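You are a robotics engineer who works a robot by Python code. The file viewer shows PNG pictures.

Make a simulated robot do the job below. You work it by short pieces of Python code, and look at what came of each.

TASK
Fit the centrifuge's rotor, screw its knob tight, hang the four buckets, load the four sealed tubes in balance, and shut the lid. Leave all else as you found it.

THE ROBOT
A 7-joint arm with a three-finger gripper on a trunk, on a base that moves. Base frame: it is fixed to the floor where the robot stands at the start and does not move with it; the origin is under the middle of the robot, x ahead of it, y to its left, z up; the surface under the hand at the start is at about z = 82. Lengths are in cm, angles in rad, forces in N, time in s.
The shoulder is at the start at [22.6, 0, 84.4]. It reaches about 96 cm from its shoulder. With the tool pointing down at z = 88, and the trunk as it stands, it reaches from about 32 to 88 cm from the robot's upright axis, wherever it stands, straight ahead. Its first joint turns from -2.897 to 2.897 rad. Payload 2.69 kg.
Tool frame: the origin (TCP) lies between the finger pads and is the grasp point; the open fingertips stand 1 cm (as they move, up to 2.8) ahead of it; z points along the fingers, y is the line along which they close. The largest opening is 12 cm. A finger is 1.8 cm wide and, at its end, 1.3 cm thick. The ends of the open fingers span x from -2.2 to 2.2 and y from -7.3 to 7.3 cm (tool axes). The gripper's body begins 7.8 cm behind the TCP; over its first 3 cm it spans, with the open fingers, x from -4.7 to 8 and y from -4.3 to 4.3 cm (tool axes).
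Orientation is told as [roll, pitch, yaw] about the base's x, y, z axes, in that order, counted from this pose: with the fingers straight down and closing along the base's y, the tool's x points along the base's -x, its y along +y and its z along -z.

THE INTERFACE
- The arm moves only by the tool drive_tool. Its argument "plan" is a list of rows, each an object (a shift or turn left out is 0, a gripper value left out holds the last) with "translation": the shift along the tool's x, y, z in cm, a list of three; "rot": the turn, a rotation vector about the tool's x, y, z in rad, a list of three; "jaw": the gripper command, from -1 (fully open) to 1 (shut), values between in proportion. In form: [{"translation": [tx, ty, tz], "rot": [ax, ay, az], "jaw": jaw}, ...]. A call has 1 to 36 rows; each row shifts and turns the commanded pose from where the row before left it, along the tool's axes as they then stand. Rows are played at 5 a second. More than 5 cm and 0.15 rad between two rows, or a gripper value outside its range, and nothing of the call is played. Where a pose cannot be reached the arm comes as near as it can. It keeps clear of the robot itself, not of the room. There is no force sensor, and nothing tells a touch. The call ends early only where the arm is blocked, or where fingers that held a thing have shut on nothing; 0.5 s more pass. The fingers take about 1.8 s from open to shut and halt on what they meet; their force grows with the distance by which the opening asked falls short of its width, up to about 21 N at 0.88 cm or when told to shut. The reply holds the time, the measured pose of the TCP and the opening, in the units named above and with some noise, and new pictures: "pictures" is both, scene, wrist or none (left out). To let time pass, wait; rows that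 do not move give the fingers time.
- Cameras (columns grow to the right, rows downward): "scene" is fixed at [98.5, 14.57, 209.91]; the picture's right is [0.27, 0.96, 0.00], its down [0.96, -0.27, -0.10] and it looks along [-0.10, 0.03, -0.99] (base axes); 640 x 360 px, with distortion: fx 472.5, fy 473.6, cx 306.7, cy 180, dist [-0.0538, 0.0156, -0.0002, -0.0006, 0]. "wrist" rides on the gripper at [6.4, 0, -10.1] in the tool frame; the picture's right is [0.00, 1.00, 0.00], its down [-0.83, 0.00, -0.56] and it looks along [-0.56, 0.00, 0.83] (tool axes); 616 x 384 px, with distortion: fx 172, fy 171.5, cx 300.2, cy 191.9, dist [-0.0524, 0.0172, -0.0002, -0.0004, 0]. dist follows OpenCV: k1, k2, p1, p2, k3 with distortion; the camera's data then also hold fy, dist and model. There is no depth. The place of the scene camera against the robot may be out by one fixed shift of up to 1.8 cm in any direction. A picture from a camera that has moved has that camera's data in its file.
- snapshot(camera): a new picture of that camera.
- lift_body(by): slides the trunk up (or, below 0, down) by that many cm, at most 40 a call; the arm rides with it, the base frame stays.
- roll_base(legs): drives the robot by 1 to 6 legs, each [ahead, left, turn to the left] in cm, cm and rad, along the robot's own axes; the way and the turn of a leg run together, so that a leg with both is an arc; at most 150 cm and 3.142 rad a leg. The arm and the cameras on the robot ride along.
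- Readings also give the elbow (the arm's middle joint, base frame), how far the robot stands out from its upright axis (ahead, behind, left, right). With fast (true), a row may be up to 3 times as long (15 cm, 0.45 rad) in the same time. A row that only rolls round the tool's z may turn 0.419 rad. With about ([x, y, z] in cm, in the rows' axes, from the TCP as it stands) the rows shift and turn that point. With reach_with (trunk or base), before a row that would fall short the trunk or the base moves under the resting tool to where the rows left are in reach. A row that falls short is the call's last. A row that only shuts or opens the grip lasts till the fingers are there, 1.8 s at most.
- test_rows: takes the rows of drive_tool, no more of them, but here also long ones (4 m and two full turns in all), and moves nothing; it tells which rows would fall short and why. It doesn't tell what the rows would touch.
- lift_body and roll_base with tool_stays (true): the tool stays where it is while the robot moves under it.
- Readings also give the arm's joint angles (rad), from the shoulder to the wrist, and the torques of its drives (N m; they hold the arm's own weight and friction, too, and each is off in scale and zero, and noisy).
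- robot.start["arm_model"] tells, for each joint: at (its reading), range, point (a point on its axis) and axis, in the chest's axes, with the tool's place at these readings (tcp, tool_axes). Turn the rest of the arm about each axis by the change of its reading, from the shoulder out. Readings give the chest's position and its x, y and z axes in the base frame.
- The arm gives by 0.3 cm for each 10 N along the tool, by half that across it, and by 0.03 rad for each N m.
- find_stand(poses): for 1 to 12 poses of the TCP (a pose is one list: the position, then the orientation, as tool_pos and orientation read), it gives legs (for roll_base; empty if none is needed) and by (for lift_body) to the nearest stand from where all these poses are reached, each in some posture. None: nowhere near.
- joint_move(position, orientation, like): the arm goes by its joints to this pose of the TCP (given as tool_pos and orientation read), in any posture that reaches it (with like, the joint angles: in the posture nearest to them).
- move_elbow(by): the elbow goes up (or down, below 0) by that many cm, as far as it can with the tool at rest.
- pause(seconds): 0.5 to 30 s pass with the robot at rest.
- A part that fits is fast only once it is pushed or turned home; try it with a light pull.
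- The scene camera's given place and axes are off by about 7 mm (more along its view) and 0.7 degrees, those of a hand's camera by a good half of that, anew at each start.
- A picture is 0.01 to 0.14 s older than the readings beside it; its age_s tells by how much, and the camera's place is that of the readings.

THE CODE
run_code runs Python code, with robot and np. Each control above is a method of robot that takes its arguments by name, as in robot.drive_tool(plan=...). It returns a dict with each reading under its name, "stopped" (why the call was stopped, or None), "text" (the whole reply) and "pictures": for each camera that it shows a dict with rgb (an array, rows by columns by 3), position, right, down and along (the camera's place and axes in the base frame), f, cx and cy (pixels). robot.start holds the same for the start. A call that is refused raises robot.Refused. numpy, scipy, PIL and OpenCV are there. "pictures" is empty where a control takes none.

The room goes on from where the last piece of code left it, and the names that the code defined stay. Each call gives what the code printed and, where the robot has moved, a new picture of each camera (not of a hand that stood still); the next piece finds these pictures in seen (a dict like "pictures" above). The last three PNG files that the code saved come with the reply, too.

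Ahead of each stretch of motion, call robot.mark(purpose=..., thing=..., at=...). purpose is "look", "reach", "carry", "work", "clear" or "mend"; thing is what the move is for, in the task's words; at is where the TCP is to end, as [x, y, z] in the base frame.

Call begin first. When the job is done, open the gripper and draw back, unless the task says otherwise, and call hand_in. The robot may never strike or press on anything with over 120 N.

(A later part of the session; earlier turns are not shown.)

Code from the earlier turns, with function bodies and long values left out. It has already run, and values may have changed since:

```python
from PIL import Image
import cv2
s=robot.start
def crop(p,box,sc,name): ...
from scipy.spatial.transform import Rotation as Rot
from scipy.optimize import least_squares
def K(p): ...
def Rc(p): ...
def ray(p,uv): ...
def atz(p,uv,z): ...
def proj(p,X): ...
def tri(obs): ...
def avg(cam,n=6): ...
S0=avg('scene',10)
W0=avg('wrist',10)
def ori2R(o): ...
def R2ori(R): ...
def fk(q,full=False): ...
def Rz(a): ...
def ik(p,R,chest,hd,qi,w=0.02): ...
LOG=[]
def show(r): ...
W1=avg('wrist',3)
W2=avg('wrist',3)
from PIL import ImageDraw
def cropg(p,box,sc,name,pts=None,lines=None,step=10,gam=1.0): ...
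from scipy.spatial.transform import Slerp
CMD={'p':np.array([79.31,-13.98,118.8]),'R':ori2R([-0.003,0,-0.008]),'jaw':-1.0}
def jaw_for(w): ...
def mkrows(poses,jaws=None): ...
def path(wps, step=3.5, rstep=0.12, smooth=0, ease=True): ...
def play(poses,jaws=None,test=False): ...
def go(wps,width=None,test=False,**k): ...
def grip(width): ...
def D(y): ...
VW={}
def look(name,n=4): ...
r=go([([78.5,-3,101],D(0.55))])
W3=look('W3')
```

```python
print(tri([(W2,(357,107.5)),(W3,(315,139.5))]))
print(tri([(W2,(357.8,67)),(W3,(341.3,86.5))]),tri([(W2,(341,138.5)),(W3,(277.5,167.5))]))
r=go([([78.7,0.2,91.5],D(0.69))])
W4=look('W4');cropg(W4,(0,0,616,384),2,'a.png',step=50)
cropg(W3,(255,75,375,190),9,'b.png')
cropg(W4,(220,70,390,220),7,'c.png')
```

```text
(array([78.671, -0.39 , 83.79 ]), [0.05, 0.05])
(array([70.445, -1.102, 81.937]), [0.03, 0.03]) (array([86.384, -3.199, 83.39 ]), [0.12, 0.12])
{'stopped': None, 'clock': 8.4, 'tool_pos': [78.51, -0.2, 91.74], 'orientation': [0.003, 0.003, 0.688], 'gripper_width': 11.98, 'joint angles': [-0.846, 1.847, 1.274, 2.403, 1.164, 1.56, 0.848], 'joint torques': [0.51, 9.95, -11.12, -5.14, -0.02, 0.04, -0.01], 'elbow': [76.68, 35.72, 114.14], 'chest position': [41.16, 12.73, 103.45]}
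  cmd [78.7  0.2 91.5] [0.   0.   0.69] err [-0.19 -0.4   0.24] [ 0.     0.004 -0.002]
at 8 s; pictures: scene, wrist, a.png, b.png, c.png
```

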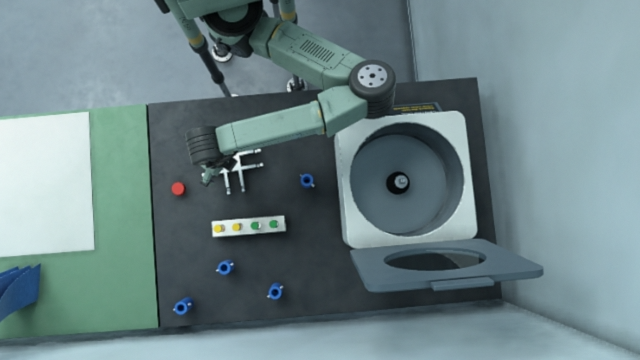

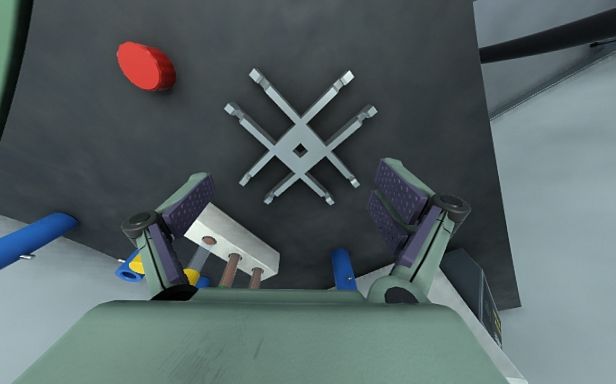

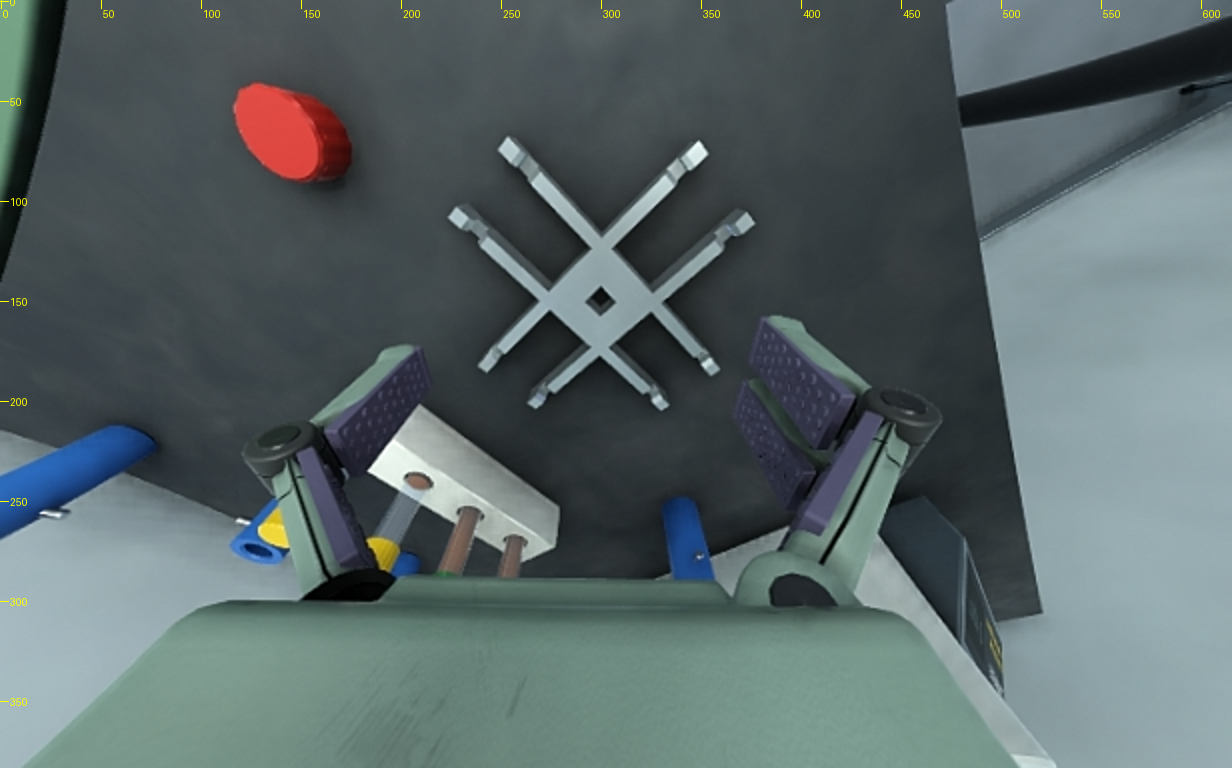

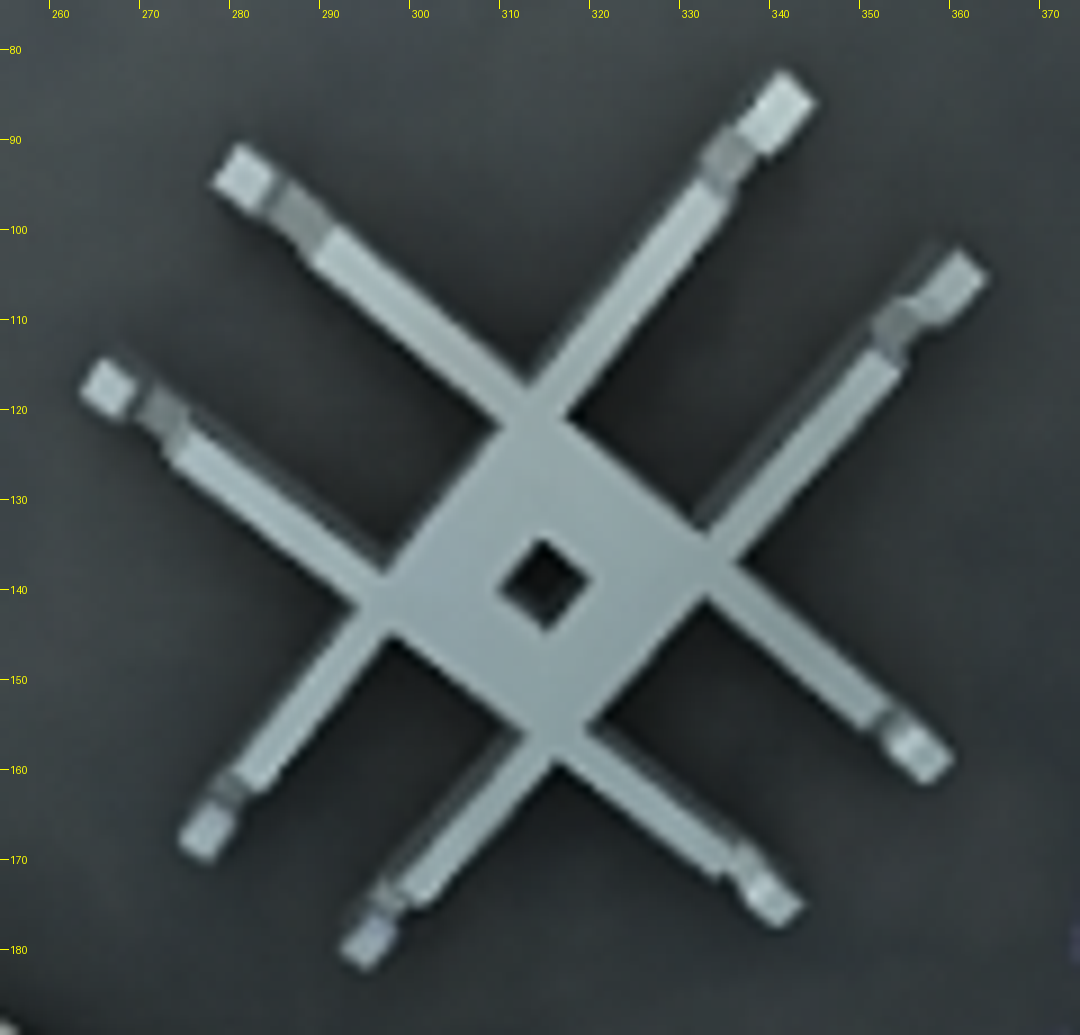

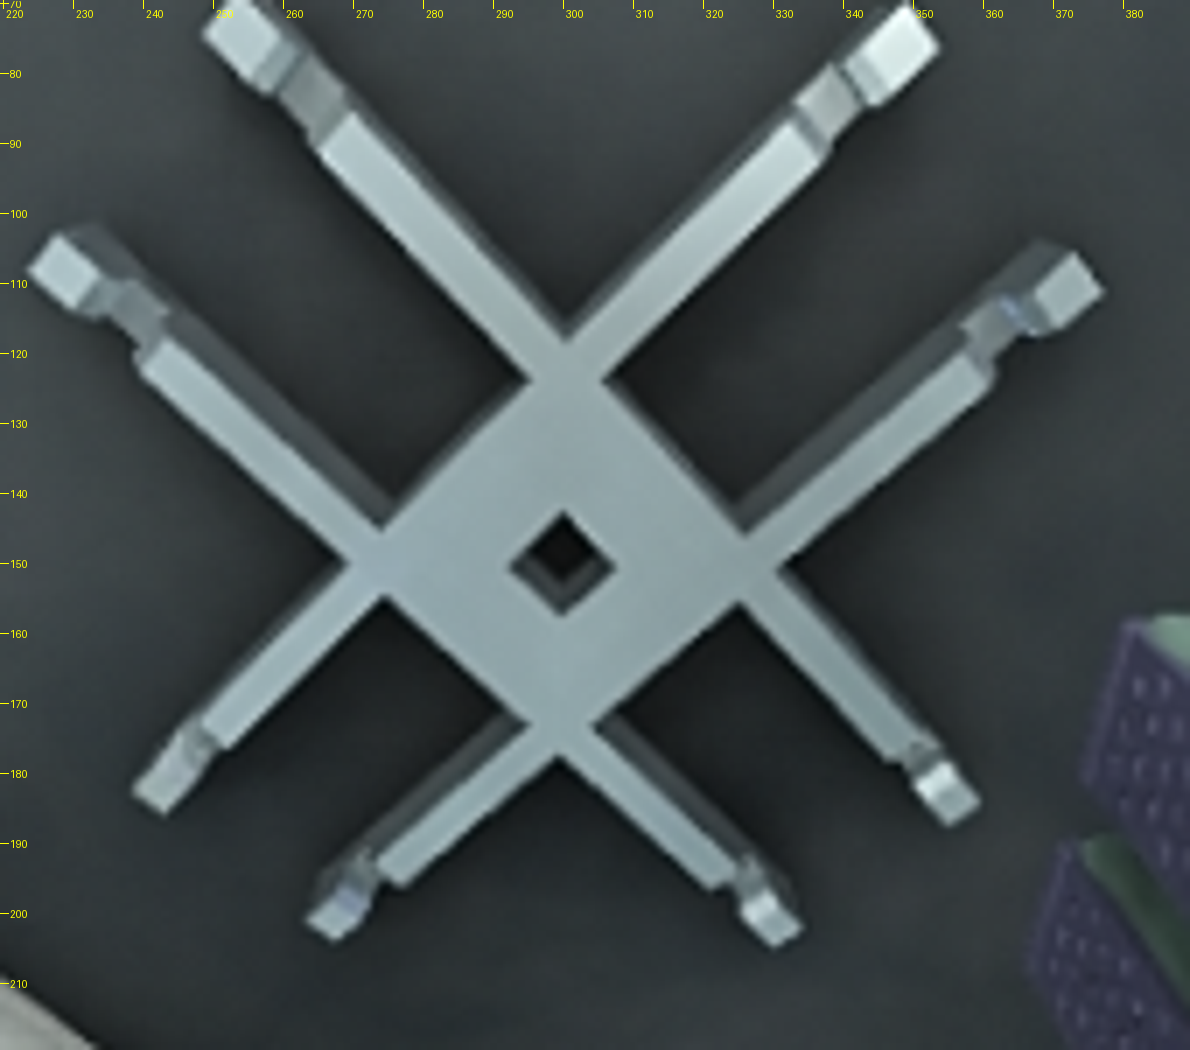

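```python
def px(box,sc,x,y): return (x/sc+box[0]-.5,y/sc+box[1]-.5)
CT=np.array([[0,1,0],[-0.8311,0,-0.5562],[-0.5562,0,0.8311]]).T  # camera axes in tool
CP=np.array([6.35,0,-10.15])
def toolof(w):
    R=Rc(w)@CT.T; u,_,vt=np.linalg.svd(R);R=u@vt; return w['position']-R@CP,R
for n,w in VW.items():
    p,R=toolof(w);r=w['r'];pf,Rf=fk(r['joint angles']);CA=np.array(r['chest axes']).T
    print(n,'cam',p,R2ori(R),'read',r['tool_pos'],r['orientation'],'fk',CA@pf+r['chest position'],R2ori(CA@Rf))
print(toolof(seen['wrist'])[0],R2ori(toolof(seen['wrist'])[1]))
b4=(220,70);b3=(255,75);b2=(310,60)
# rotor frame: a ~ +x, b ~ +y ; points: (kind,sa,sb)
O4={('h',-1,-1):(563,511),('h',-1,1):(616,567),('h',1,1):(561,617),('h',1,-1):(509,566),
('c',-1,-1):(566,343),('c',-1,1):(777,570),('c',1,1):(558,755),('c',1,-1):(347,564),
('ao',-1,-1):(907,3),('ai',-1,-1):(940,47),('ai',-1,1):(1074,252),('ao',-1,1):(1103,291),('bo',-1,1):(980,802),('bi',-1,1):(949,827),('bi',1,1):(803,927),('bo',1,1):(775,949),
('ao',1,1):(334,942),('ai',1,1):(305,920),('ai',1,-1):(163,815),('ao',1,-1):(132,790),('bo',1,-1):(27,271),('bi',1,-1):(58,233),('bi',-1,-1):(202,33)}
O3={('h',-1,-1):(543,537),('h',-1,1):(593,580),('h',1,1):(547,632),('h',1,-1):(497,590),
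('c',-1,-1):(528,386),('c',-1,1):(737,563),('c',1,1):(556,760),('c',1,-1):(355,606),
('ao',-1,-1):(782,69),('ai',-1,-1):(818,103),('ai',-1,1):(958,248),('ao',-1,1):(989,280),('bo',-1,1):(954,759),('bi',-1,1):(926,786),('bi',1,1):(804,904),('bo',1,1):(778,929),
('ao',1,1):(367,971),('ai',1,1):(339,950),('ai',1,-1):(207,863),('ao',1,-1):(177,841),('bo',1,-1):(79,392),('bi',1,-1):(105,356),('bi',-1,-1):(211,182),('bo',-1,-1):(240,141)}
O2={('h',-1,-1):(457,450),('h',-1,1):(511,455),('h',1,1):(498,512),('h',1,-1):(448,504),('c',-1,-1):(411,364),('c',-1,1):(604,385),('c',1,1):(541,595),('c',1,-1):(359,575)}
def rpt(k,g):
    kind,sa,sb=k;h,c,ci,L,zt=g
    return {'h':[sa*h,sb*h,0],'c':[sa*c,sb*c,0],'ao':[sa*L,sb*c,zt],'ai':[sa*L,sb*ci,zt],'bo':[sa*c,sb*L,zt],'bi':[sa*ci,sb*L,zt]}[kind]
sets=[(W4,O4,b4,7),(W3,O3,b3,9),(W2,O2,b2,10)]
def pert(w,d):
    q=dict(w);R=Rot.from_rotvec(d[3:]).as_matrix()@Rc(w);q['position']=w['position']+d[:3];q['right'],q['down'],q['along']=R.T;return q
def f(x):
    res=[]
    for i,(w,O,b,sc) in enumerate(sets):
        d=x[9+6*i:15+6*i];X=np.array([rpt(k,x[4:9]) for k in O])@Rz(x[3]).T+x[:3]
        res+=list(((proj(pert(w,d),X)-np.array([px(b,sc,*v) for v in O.values()]))/0.3).ravel())+list(d[:3]/0.07)+list(d[3:]/0.003)
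    return np.array(res)
rr=least_squares(f,np.r_[78.7,-.4,83.8,-.1,.6,2.3,1.7,8.2,0.2,np.zeros(18)]);print(rr.x[:9],rr.x[9:].reshape(3,6),np.sqrt(np.mean(rr.fun**2)))
print(np.sqrt(np.diag(np.linalg.inv(rr.jac.T@rr.jac)))[:9])
RX=rr.x[:9].copy();W4c=pert(W4,rr.x[9:15])
# bottom corner of arm tips
for k,v in {('ai',-1,1):(1040,238),('bi',1,-1):(97,221)}.items():
    X=Rz(RX[3])@rpt(k,RX[4:9])+RX[:3]
    z=least_squares(lambda z:proj(W4c,[X[0],X[1],z[0]])[0]-px(b4,7,*v),[82]);print(z.x,z.fun)
```

```text
W0 cam [ 50.96  -26.415 100.   ] [-0.004  0.     0.003] read [50.89, -26.51, 99.86] [-0.003, 0.0, 0.002] fk [ 50.999 -26.296  99.964] [-0.003 -0.001  0.001]
W1 cam [ 50.994 -26.371 118.737] [-0.003  0.001  0.006] read [50.86, -26.43, 118.77] [-0.003, 0.0, 0.002] fk [ 50.867 -26.282 118.874] [-0.003  0.001 -0.001]
W2 cam [ 79.276 -14.076 118.901] [-0.002  0.001 -0.003] read [79.31, -13.96, 118.79] [-0.004, 0.0, -0.01] fk [ 79.277 -13.924 118.869] [-0.002  0.001 -0.008]
W3 cam [ 78.399  -3.292 101.134] [-0.002  0.006  0.555] read [78.47, -3.06, 101.0] [-0.005, 0.006, 0.552] fk [ 78.489  -2.941 101.052] [-0.002  0.003  0.55 ]
W4 cam [78.659 -0.433 91.753] [0.004 0.004 0.695] read [78.51, -0.2, 91.74] [0.003, 0.003, 0.688] fk [78.593 -0.148 91.667] [0.004 0.002 0.69 ]
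[78.659 -0.433 91.753] [0.004 0.004 0.695]
[78.832 -0.264 83.576 -0.111  0.612  2.382  1.645  8.35  -0.025] [[-0.064 -0.02   0.004 -0.001  0.002 -0.001]
 [ 0.043  0.023 -0.01   0.    -0.002  0.001]
 [ 0.021 -0.003  0.006  0.    -0.002 -0.001]] 0.5696758177336975
[0.079 0.083 0.232 0.002 0.011 0.024 0.019 0.082 0.036]
[82.095] [-0.087  0.252]
[81.866] [-0.128 -0.415]
at 8 s; pictures: none, as the robot has not moved
```

```python
cropg(W3,(155,160,235,245),12,'a.png',gam=0.7)
cropg(W4,(355,150,440,260),10,'b.png',gam=0.7)
cropg(W0,(155,160,235,245),12,'c.png',gam=0.7)
```

```text
at 8 s; pictures: a.png, b.png, c.png
```

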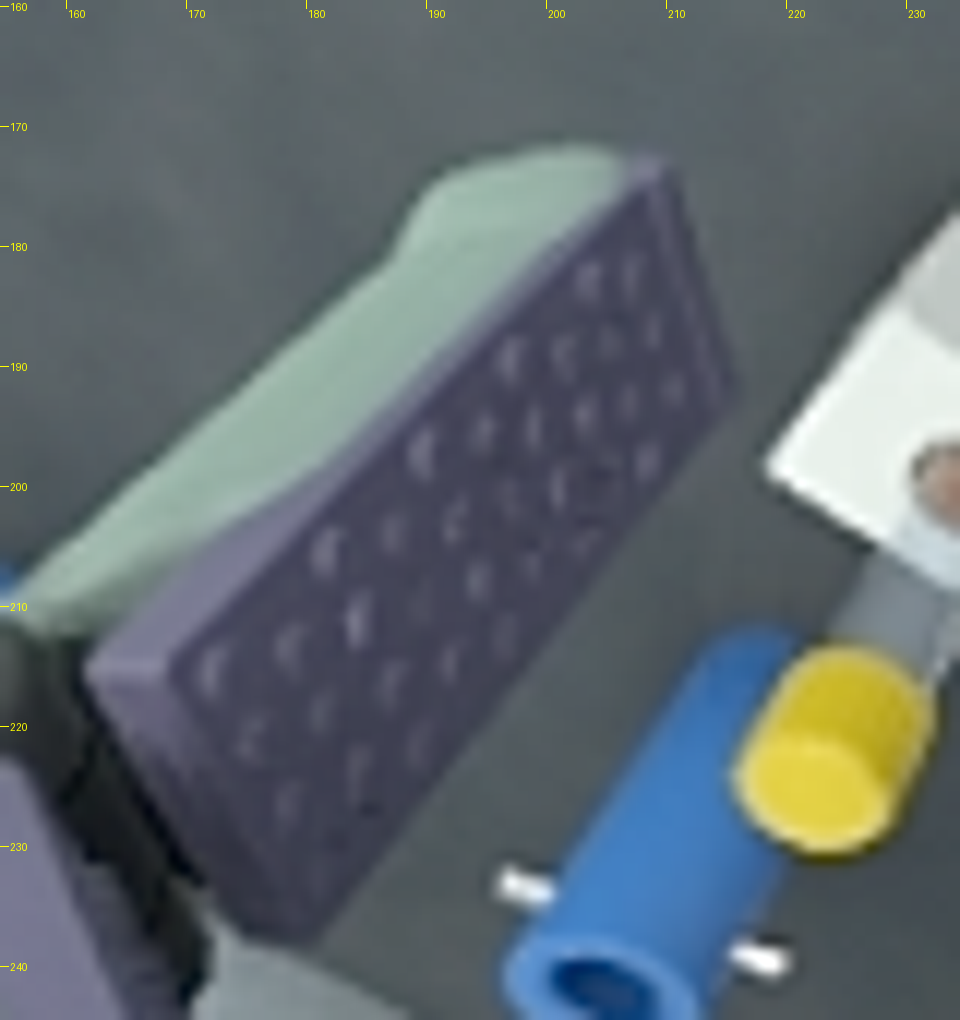

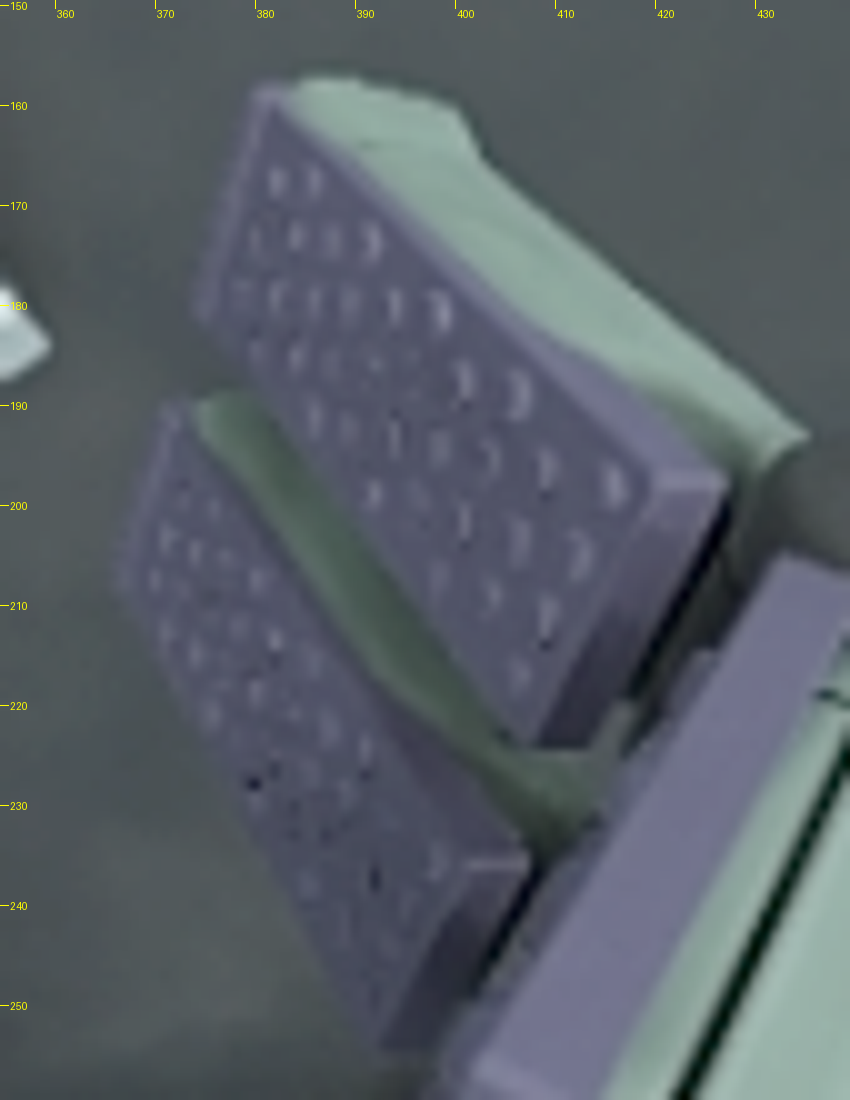

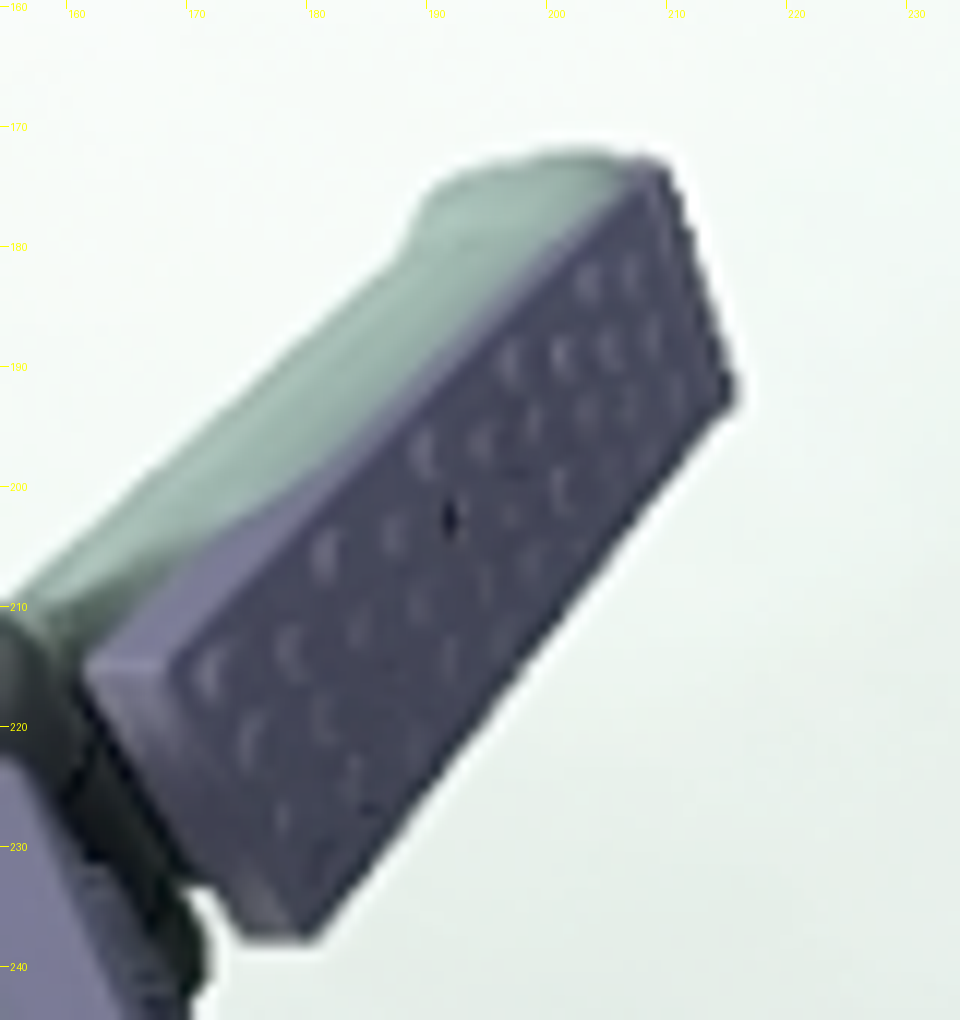

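```python
def camtool(c):
    q={k:W0[k] for k in('f','fy','cx','cy','dist')};R=Rot.from_rotvec(c[3:6]).as_matrix()@CT;q['position']=CP+c[:3];q['right'],q['down'],q['along']=R.T;return q
bl=(155,160);br=(355,150)
FO=[(px(bl,12,668,162),(0,1,-1,0)),(px(bl,12,744,398),(0,-1,-1,0)),(px(bl,12,165,666),(0,1,-1,1)),(px(bl,12,316,945),(0,-1,-1,1)),
(px(br,10,256,86),(1,1,1,0)),(px(br,10,189,316),(1,-1,1,0)),(px(br,10,166,398),(-1,1,1,0)),(px(br,10,110,588),(-1,-1,1,0)),
(px(br,10,657,481),(1,1,1,1)),(px(br,10,523,750),(1,-1,1,1)),(px(br,10,468,863),(-1,1,1,1)),(px(br,10,370,1055),(-1,-1,1,1))]
def fres(c,g):
    hw,off,zt,zb=g
    X=[[k[0]*off+k[1]*hw,k[2]*5.99,zb if k[3] else zt] for _,k in FO]
    return np.r_[((proj(camtool(c),X)-np.array([u for u,_ in FO]))/0.5).ravel(),(hw-.9)/.04,(off+hw-2.2)/.04,(zt-1)/.06]
rf=least_squares(lambda x:np.r_[fres(x[:6],x[6:]),x[:3]/.3,x[3:6]/.006],np.r_[np.zeros(6),.9,1.3,1,-3.5]);print(rf.x,rf.fun)
print(np.sqrt(np.diag(np.linalg.inv(rf.jac.T@rf.jac))))
```

```text
[ 0.1    0.438  0.119  0.     0.014 -0.015  0.868  1.27   0.995 -3.697] [-0.688 -1.066 -1.431 -0.206  0.688  0.074  1.078  1.664  0.092  0.259  1.221 -1.568  0.659  0.37   1.663 -1.837 -0.881 -1.015 -0.691  0.657 -0.301
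 -0.174 -0.701  1.921 -0.79  -1.541 -0.079  0.333  1.462  0.397  0.004  2.348 -2.575]
[0.032 0.056 0.072 0.003 0.004 0.003 0.01  0.013 0.059 0.065]
at 8 s; pictures: none, as the robot has not moved
```

```python
def tiles(items,name,h=9,sc=12,cols=6,gam=0.8):
    # items: (label, view, (u,v))
    n=len(items);T=2*h*sc;im=Image.new('RGB',(cols*T,-(-n//cols)*T));d=ImageDraw.Draw(im)
    for i,(l,w,(u,v)) in enumerate(items):
        a=(255*(w['rgb']/255.)**gam).astype(np.uint8)
        M=np.array([[1/sc,0,u-h+.5/sc],[0,1/sc,v-h+.5/sc]])
        t=cv2.warpAffine(a,M,(T,T),flags=cv2.INTER_CUBIC|cv2.WARP_INVERSE_MAP)
        x,y=(i%cols)*T,(i//cols)*T;im.paste(Image.fromarray(t),(x,y));d.rectangle([x,y,x+T,y+T],outline=(0,0,0))
        d.line([x+T/2-4,y+T/2,x+T/2+4,y+T/2],fill=(255,0,255));d.line([x+T/2,y+T/2-4,x+T/2,y+T/2+4],fill=(255,0,255));d.text((x+3,y+3),l,fill=(255,128,0))
    im.save(name)
VW['S0']=S0
OBS=[('knob','W0',(341.1,258)),('knob','W2',(293.5,120.5)),('knob','W3',(214.5,100.5)),('knob','W4',(137,66)),('knob','S0',(177.4,188.1)),
('b1','W0',(473,294.7)),('b1','W2',(428.5,159)),('b1','W3',(363.5,246.3)),('b1','S0',(306.3,179.6)),
('b2','W2',(319.8,207.8)),('b2','W3',(204.7,241.7)),('b2','W4',(128,274.5)),('b2','S0',(223.5,267.3)),
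('b3','W2',(350.6,230)),('b3','W3',(240.5,280.5)),('b3','S0',(274.7,291.8)),('b4','W2',(277,223.7)),('b4','S0',(180.3,307.2)),
('rk1','W2',(318.7,164.5)),('rk1','W3',(234.5,186)),('rk1','W4',(198,217)),('rk1','S0',(211,221)),
('rk2','W2',(315.2,177.3)),('rk2','W3',(218.8,198.5)),('rk2','W4',(183.5,234.3)),('rk2','S0',(212,236.6)),
('rk3','W3',(295,246.5)),('rk3','W4',(261,281.7)),('rk3','S0',(285.6,230.6)),
('tc','W3',(530.7,259.8)),('tc','W4',(521,306)),('tc','S0',(477,77)),
('pc','W0',(244,271.5)),('pc','W2',(203,154)),('pc','S0',(94,249.5))]
tiles([(f'{i} {n} {v}',VW[v],uv) for i,(n,v,uv) in enumerate(OBS)],'a.png')
```

```text
at 8 s; pictures: a.png
```

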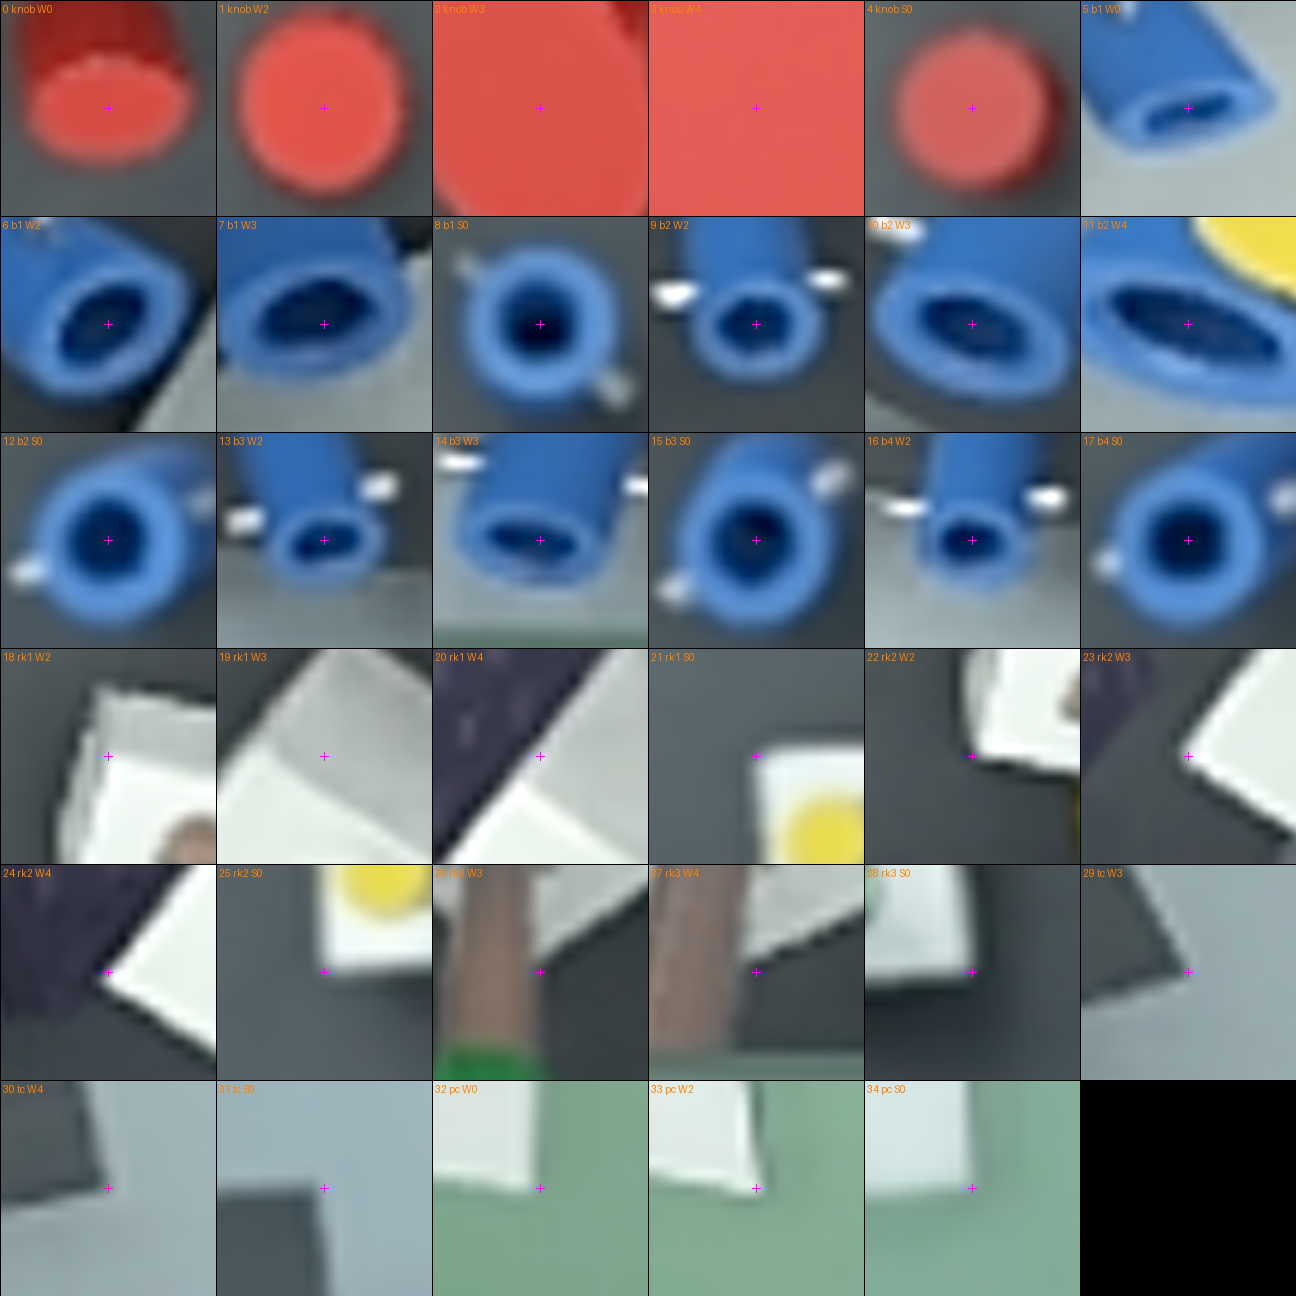

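```python
fix={1:(-.2,0),5:(0,.3),6:(-.5,-.1),7:(-.7,-.9),8:(0,-.1),9:(0,.1),10:(.1,.3),11:(.6,0),14:(-.6,.1),19:(-5.3,-.8),20:(-1.7,1.8),21:(0,-.6),23:(-.6,-.2),24:(-.4,.2),28:(0,.3),30:(-.1,0),31:(-.9,-.4),32:(-.6,.3),33:(.4,.4),34:(0,-.2)}
OBS=[(n,v,tuple(np.add(uv,fix.get(i,(0,0))))) for i,(n,v,uv) in enumerate(OBS) if i not in(2,3,26,27,28)]
def prior(w):
    r=w['r'];p1,R1=toolof(w);p2=np.array(r['tool_pos']);R2=ori2R(r['orientation'])
    return p2*0.7+p1*0.3,Rot.from_matrix([R1,R2]).mean([.3,.7]).as_matrix()
def wcam(w,c,d=np.zeros(6),pose=None):
    p,R=prior(w) if pose is None else pose;p=p+d[:3];R=Rot.from_rotvec(d[3:]).as_matrix()@R;ct=camtool(c)
    q=dict(w);q['position']=p+R@ct['position'];q['right'],q['down'],q['along']=(R@Rc(ct)).T;q['tp']=p;q['tR']=R;return q
RS={'W4':(O4,b4,7),'W3':(O3,b3,9),'W2':(O2,b2,10),'S0':({('h',-1,-1):(688,402),('h',1,1):(735,443),('c',-1,-1):(610,348),('c',-1,1):(785,322),('c',1,1):(815,495),('c',1,-1):(638,527)},(160,120),10)}
vn=['W0','W2','W3','W4'];pn=sorted({o[0] for o in OBS})
def unpack(x):
    c=x[:6];g=x[6:10];sd=x[10:16];rx=x[16:25];ds=x[25:25+6*len(vn)].reshape(-1,6);P=dict(zip(pn,x[25+6*len(vn):].reshape(-1,3)))
    cams={n:wcam(VW[n],c,d) for n,d in zip(vn,ds)};cams['S0']=pert(S0,sd);return c,g,sd,rx,ds,P,cams
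def f(x):
    c,g,sd,rx,ds,P,cams=unpack(x)
    res=[fres(c,g),c[:3]/.3,c[3:]/.01,sd[:3]/1.2,sd[3:]/.012,(ds[:,:3]/.07).ravel(),(ds[:,3:]/.002).ravel()]
    for n,(O,b,sc) in RS.items():
        X=np.array([rpt(k,rx[4:9]) for k in O])@Rz(rx[3]).T+rx[:3];res.append(((proj(cams[n],X)-np.array([px(b,sc,*v) for v in O.values()]))/0.35).ravel())
    for n,v,uv in OBS: res.append((proj(cams[v],P[n])[0]-uv)/.35)
    return np.concatenate(res)
x0=np.r_[rf.x,np.zeros(6),RX,np.zeros(6*len(vn)),np.concatenate([tri([(VW[v],uv) for n,v,uv in OBS if n==m])[0] for m in pn])]
ba=least_squares(f,x0);CAL,g,SD,RX,ds,PP,cams=unpack(ba.x)
print(CAL,g,SD,RX,ds,PP,np.sqrt(np.mean(ba.fun**2)),sep='\n');print(np.sqrt(np.diag(np.linalg.inv(ba.jac.T@ba.jac)))[:25]);print(ba.fun[:27],ba.fun[-2*len(OBS):])
SC=cams['S0']
```

```text
[ 0.201  0.406  0.223 -0.002  0.002 -0.017]
[ 0.873  1.278  0.991 -3.662]
[ 2.191  2.139  0.526 -0.004 -0.005  0.011]
[78.509  0.444 82.196 -0.108  0.642  2.503  1.74   8.824 -0.022]
[[-0.012  0.005 -0.132 -0.003  0.004  0.001]
 [ 0.085  0.048 -0.019 -0.    -0.006  0.012]
 [ 0.017  0.147  0.159 -0.003 -0.     0.005]
 [-0.097 -0.207 -0.009  0.007  0.002 -0.018]]
{'b1': array([89.124, 19.338, 88.681]), 'b2': array([105.305,  -7.848,  88.855]), 'b3': array([114.901,   3.965,  88.676]), 'b4': array([112.52 , -20.189,  88.404]), 'knob': array([ 81.934, -15.061,  82.941]), 'pc': array([ 92.096, -41.869,  81.039]), 'rk1': array([93.43 , -6.459, 84.602]), 'rk2': array([97.61 , -7.073, 84.529]), 'tc': array([73.297, 73.084, 81.994])}
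5.302527013455351
[0.021 0.035 0.066 0.002 0.002 0.002 0.01  0.013 0.059 0.065 0.79  0.531 0.443 0.004 0.006 0.003 0.071 0.069 0.17  0.003 0.011 0.016 0.016 0.055
 0.043]
[-1.637 -1.542 -2.027 -0.545  0.975  0.779  1.832  1.952  0.959 -0.305  1.643 -1.963  0.897  0.04   1.599 -2.235 -0.584 -0.254 -1.038  0.961 -0.89
 -0.067 -1.628  1.439 -0.674 -1.228 -0.152] [ -0.431  -0.281   1.098   0.561  -0.85   -0.333  -0.552  -1.12    0.432   2.06   -0.252   0.44   -0.429  -2.051  -7.319  -0.01   -5.836  -2.04
  10.348   6.945 -11.352   0.176  -0.835   1.005   3.198   0.191  -2.347   1.11    0.991  -0.287  -0.726   0.298  15.55    3.088  25.265  14.893
 -26.167 -21.535  16.26    1.377  15.611   3.029  26.18   15.521 -28.476 -23.047  18.056   0.506  -5.447   7.671   7.517  -7.879   0.538   2.705
   1.263  -0.185  -0.18   -0.148  -0.962   0.293]
at 8 s; pictures: none, as the robot has not moved
```

```python
S1=avg('scene',4)
im=np.hstack([S0['rgb'][110:330,150:340],S1['rgb'][110:330,150:340]]);Image.fromarray(im).resize((380*4,220*4),Image.BICUBIC).save('a.png')
OBSall=list(OBS);OBS=[o for o in OBSall if o[1]!='W4' or o[0]=='tc']
ba=least_squares(f,x0);CAL,g,SD,RX,ds,PP,cams=unpack(ba.x)
print(CAL,g,SD,RX,ds,PP,np.sqrt(np.mean(ba.fun**2)),sep='\n');print(ba.fun[:27],ba.fun[-2*len(OBS):])
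cropg(cams['W4'],(0,0,616,384),2,'b.png',pts=list(PP.values()),step=50)
print(toolof(avg('wrist',1)))
```

```text
[ 0.15   0.454  0.176  0.001  0.008 -0.015]
[ 0.87   1.273  0.992 -3.678]
[ 0.71   0.386 -0.319  0.002 -0.011  0.002]
[78.199  0.163 83.31  -0.1    0.61   2.382  1.644  8.349 -0.041]
[[ 0.029 -0.013 -0.013 -0.     0.    -0.001]
 [ 0.026 -0.028 -0.    -0.001 -0.001  0.   ]
 [ 0.007  0.053  0.061  0.001 -0.    -0.   ]
 [-0.064 -0.014 -0.046  0.001 -0.     0.001]]
{'b1': array([88.721, 18.401, 89.16 ]), 'b2': array([104.578,  -7.712,  89.112]), 'b3': array([113.905,   3.113,  89.019]), 'b4': array([111.329, -20.794,  88.911]), 'knob': array([ 81.304, -15.375,  83.542]), 'pc': array([ 91.031, -41.835,  81.704]), 'rk1': array([92.184, -8.417, 85.711]), 'rk2': array([96.293, -9.215, 85.409]), 'tc': array([72.959, 72.208, 81.684])}
0.6085641087955893
[-1.146 -1.246 -1.655 -0.37   0.7    0.408  1.398  1.702  0.601 -0.163  1.553 -1.854  0.926  0.112  1.818 -2.096 -0.856 -0.659 -0.929  0.855 -0.62
 -0.081 -1.136  1.748 -0.741 -1.419 -0.129] [ 0.109  0.078 -0.25  -0.195  0.2    0.146 -0.602  0.342  0.278 -0.154 -0.092  0.033  0.286 -0.469 -0.322 -0.074  0.237  0.18  -0.119  0.01   0.226
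  0.464  0.387 -0.234 -0.455  0.159 -0.142  0.039  0.105 -0.042  1.168 -0.443 -0.663 -0.308  0.165  0.433  0.237 -0.614 -0.731 -0.003  0.812 -0.012
 -0.127  0.148  0.25  -0.213  0.043  0.182  0.296 -0.136 -0.155  0.174 -0.152 -0.054]
(array([78.659, -0.433, 91.753]), array([[-0.768, -0.64 , -0.006],
       [-0.64 ,  0.768,  0.   ],
       [ 0.004,  0.004, -1.   ]]))
at 8 s; pictures: a.png, b.png
```

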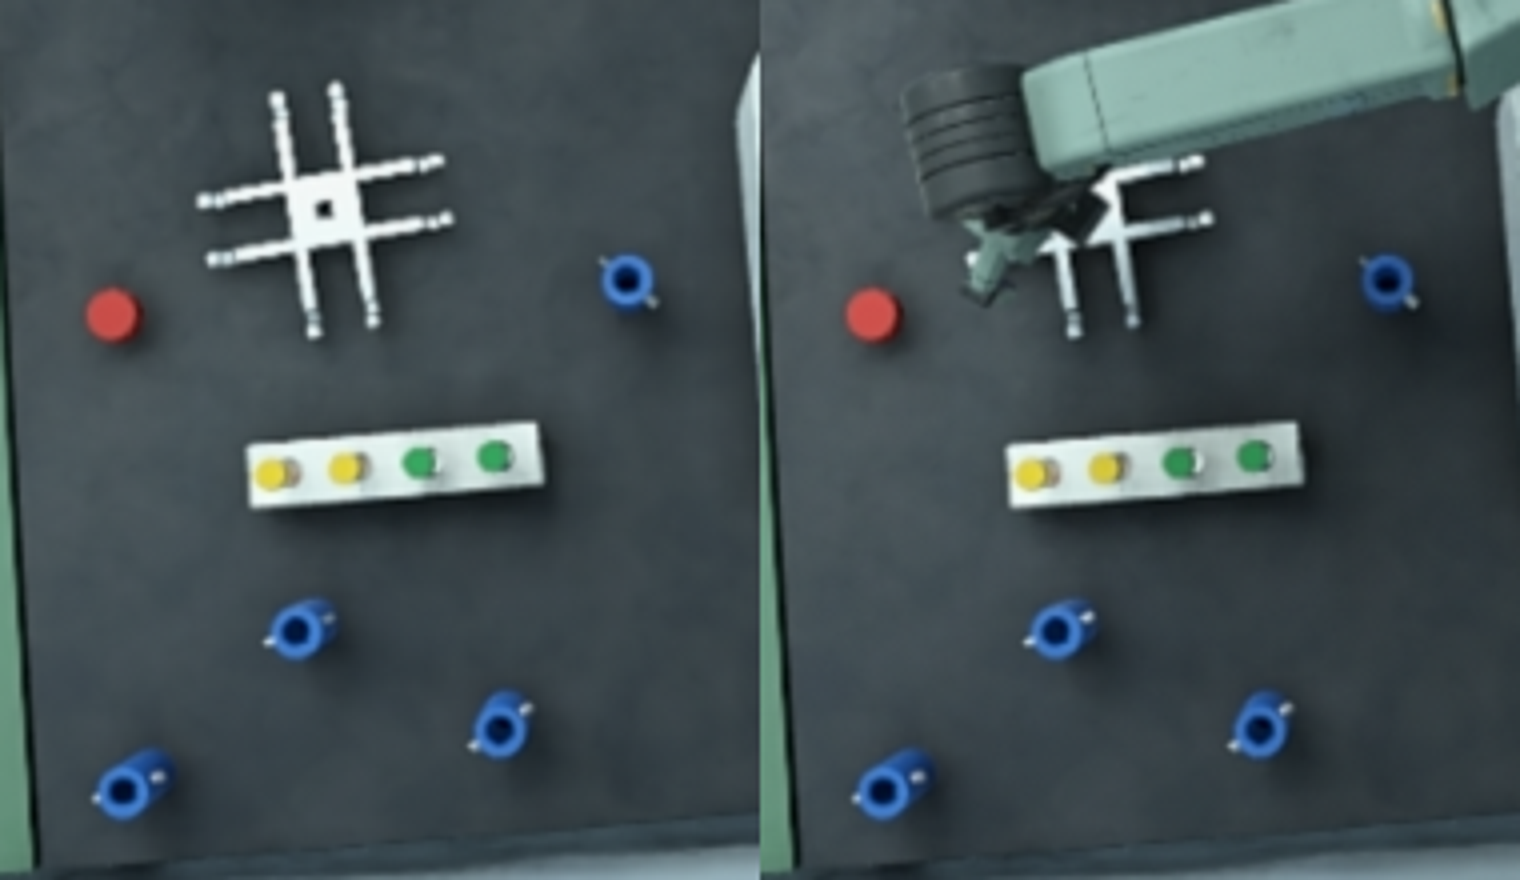

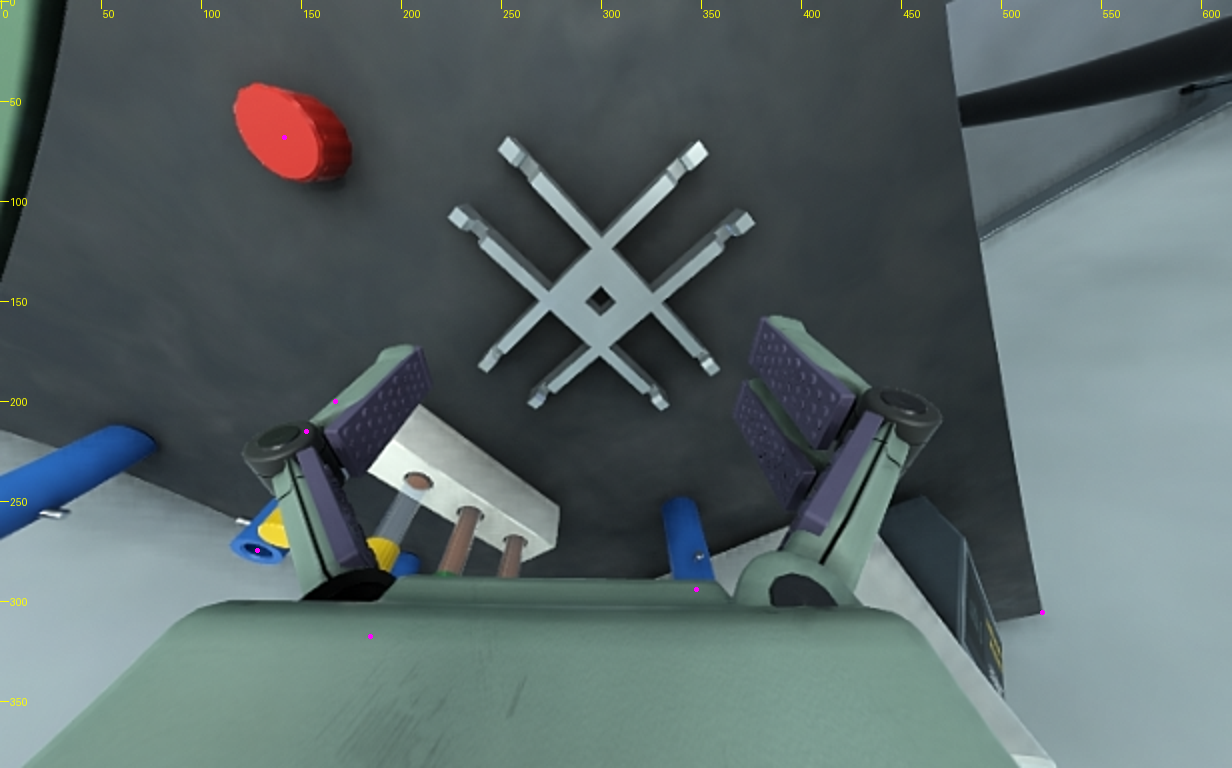

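```python
SC=cams['S0']
def circ(c,r,n=48,R=np.eye(3)):
    a=np.linspace(0,2*np.pi,n+1);return np.array(c)+np.c_[r*np.cos(a),r*np.sin(a),0*a]@R.T
def fitcirc(obs,x0):
    def f(x): return [np.linalg.norm(atz(c,uv,x[2])[:2]-x[:2])-x[3] for c,uv in obs]
    r=least_squares(f,x0);return r.x,r.fun
print(fitcirc([(SC,px((320,90),5,*v)) for v in[(150,440),(430,160),(720,455),(440,733),(235,243),(640,650)]]+[(cams['W2'],(x/2,y/2)) for x,y in[(936,450),(1000,480),(1100,456),(1200,412),(1100,305),(1200,284),(1000,359)]],[95,40,98,13]))
print(tri([(cams['W2'],(514.7,191.4)),(SC,(403,180))]),tri([(cams['W2'],(502.8,186)),(SC,(400.8,181.3))]))
def look(name,n=4):
    w=avg('wrist',n);w['r']=LOG[-1];VW[name]=w;return wcam(w,CAL)
yr=RX[3]+np.pi/4;pg=np.r_[RX[:2],84.0]+0.65*D(yr)[:,1];print(pg,yr)
robot.mark(purpose='reach',thing='rotor',at=[float(v) for v in pg])
r=go([(pg,D(yr))],width=11.3,step=2.5)
C5=look('W5');cropg(C5,(130,40,470,300),4,'a.png',step=20,pts=np.array([rpt(k,RX[4:9]) for k in O3])@Rz(RX[3]).T+RX[:3])
```

```text
(array([95.621, 41.443, 97.462, 13.6  ]), array([ 0.202,  0.169,  0.058,  0.124,  0.051,  0.089,  0.115, -0.094, -0.325,  0.102, -0.074, -0.059, -0.357]))
(array([95.603, 41.354, 93.237]), [0.03, 0.03]) (array([95.705, 41.355, 90.373]), [0.0, 0.0])
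[77.787  0.666 84.   ] 0.6858144208199622
{'stopped': None, 'clock': 9.7, 'tool_pos': [77.83, 0.62, 84.18], 'orientation': [0.0, 0.001, 0.69], 'gripper_width': 11.27, 'joint angles': [-0.855, 1.775, 1.485, 2.494, 1.379, 1.459, 0.808], 'joint torques': [0.06, 10.51, -11.6, -2.62, -0.08, 0.03, 0.06], 'elbow': [77.37, 36.52, 111.24], 'chest position': [41.16, 12.73, 103.45]}
  cmd [77.787  0.666 84.   ] [0.    0.    0.686] err [ 0.043 -0.046  0.18 ] [-0.001  0.001  0.004]
at 10 s; pictures: scene, wrist, a.png
```

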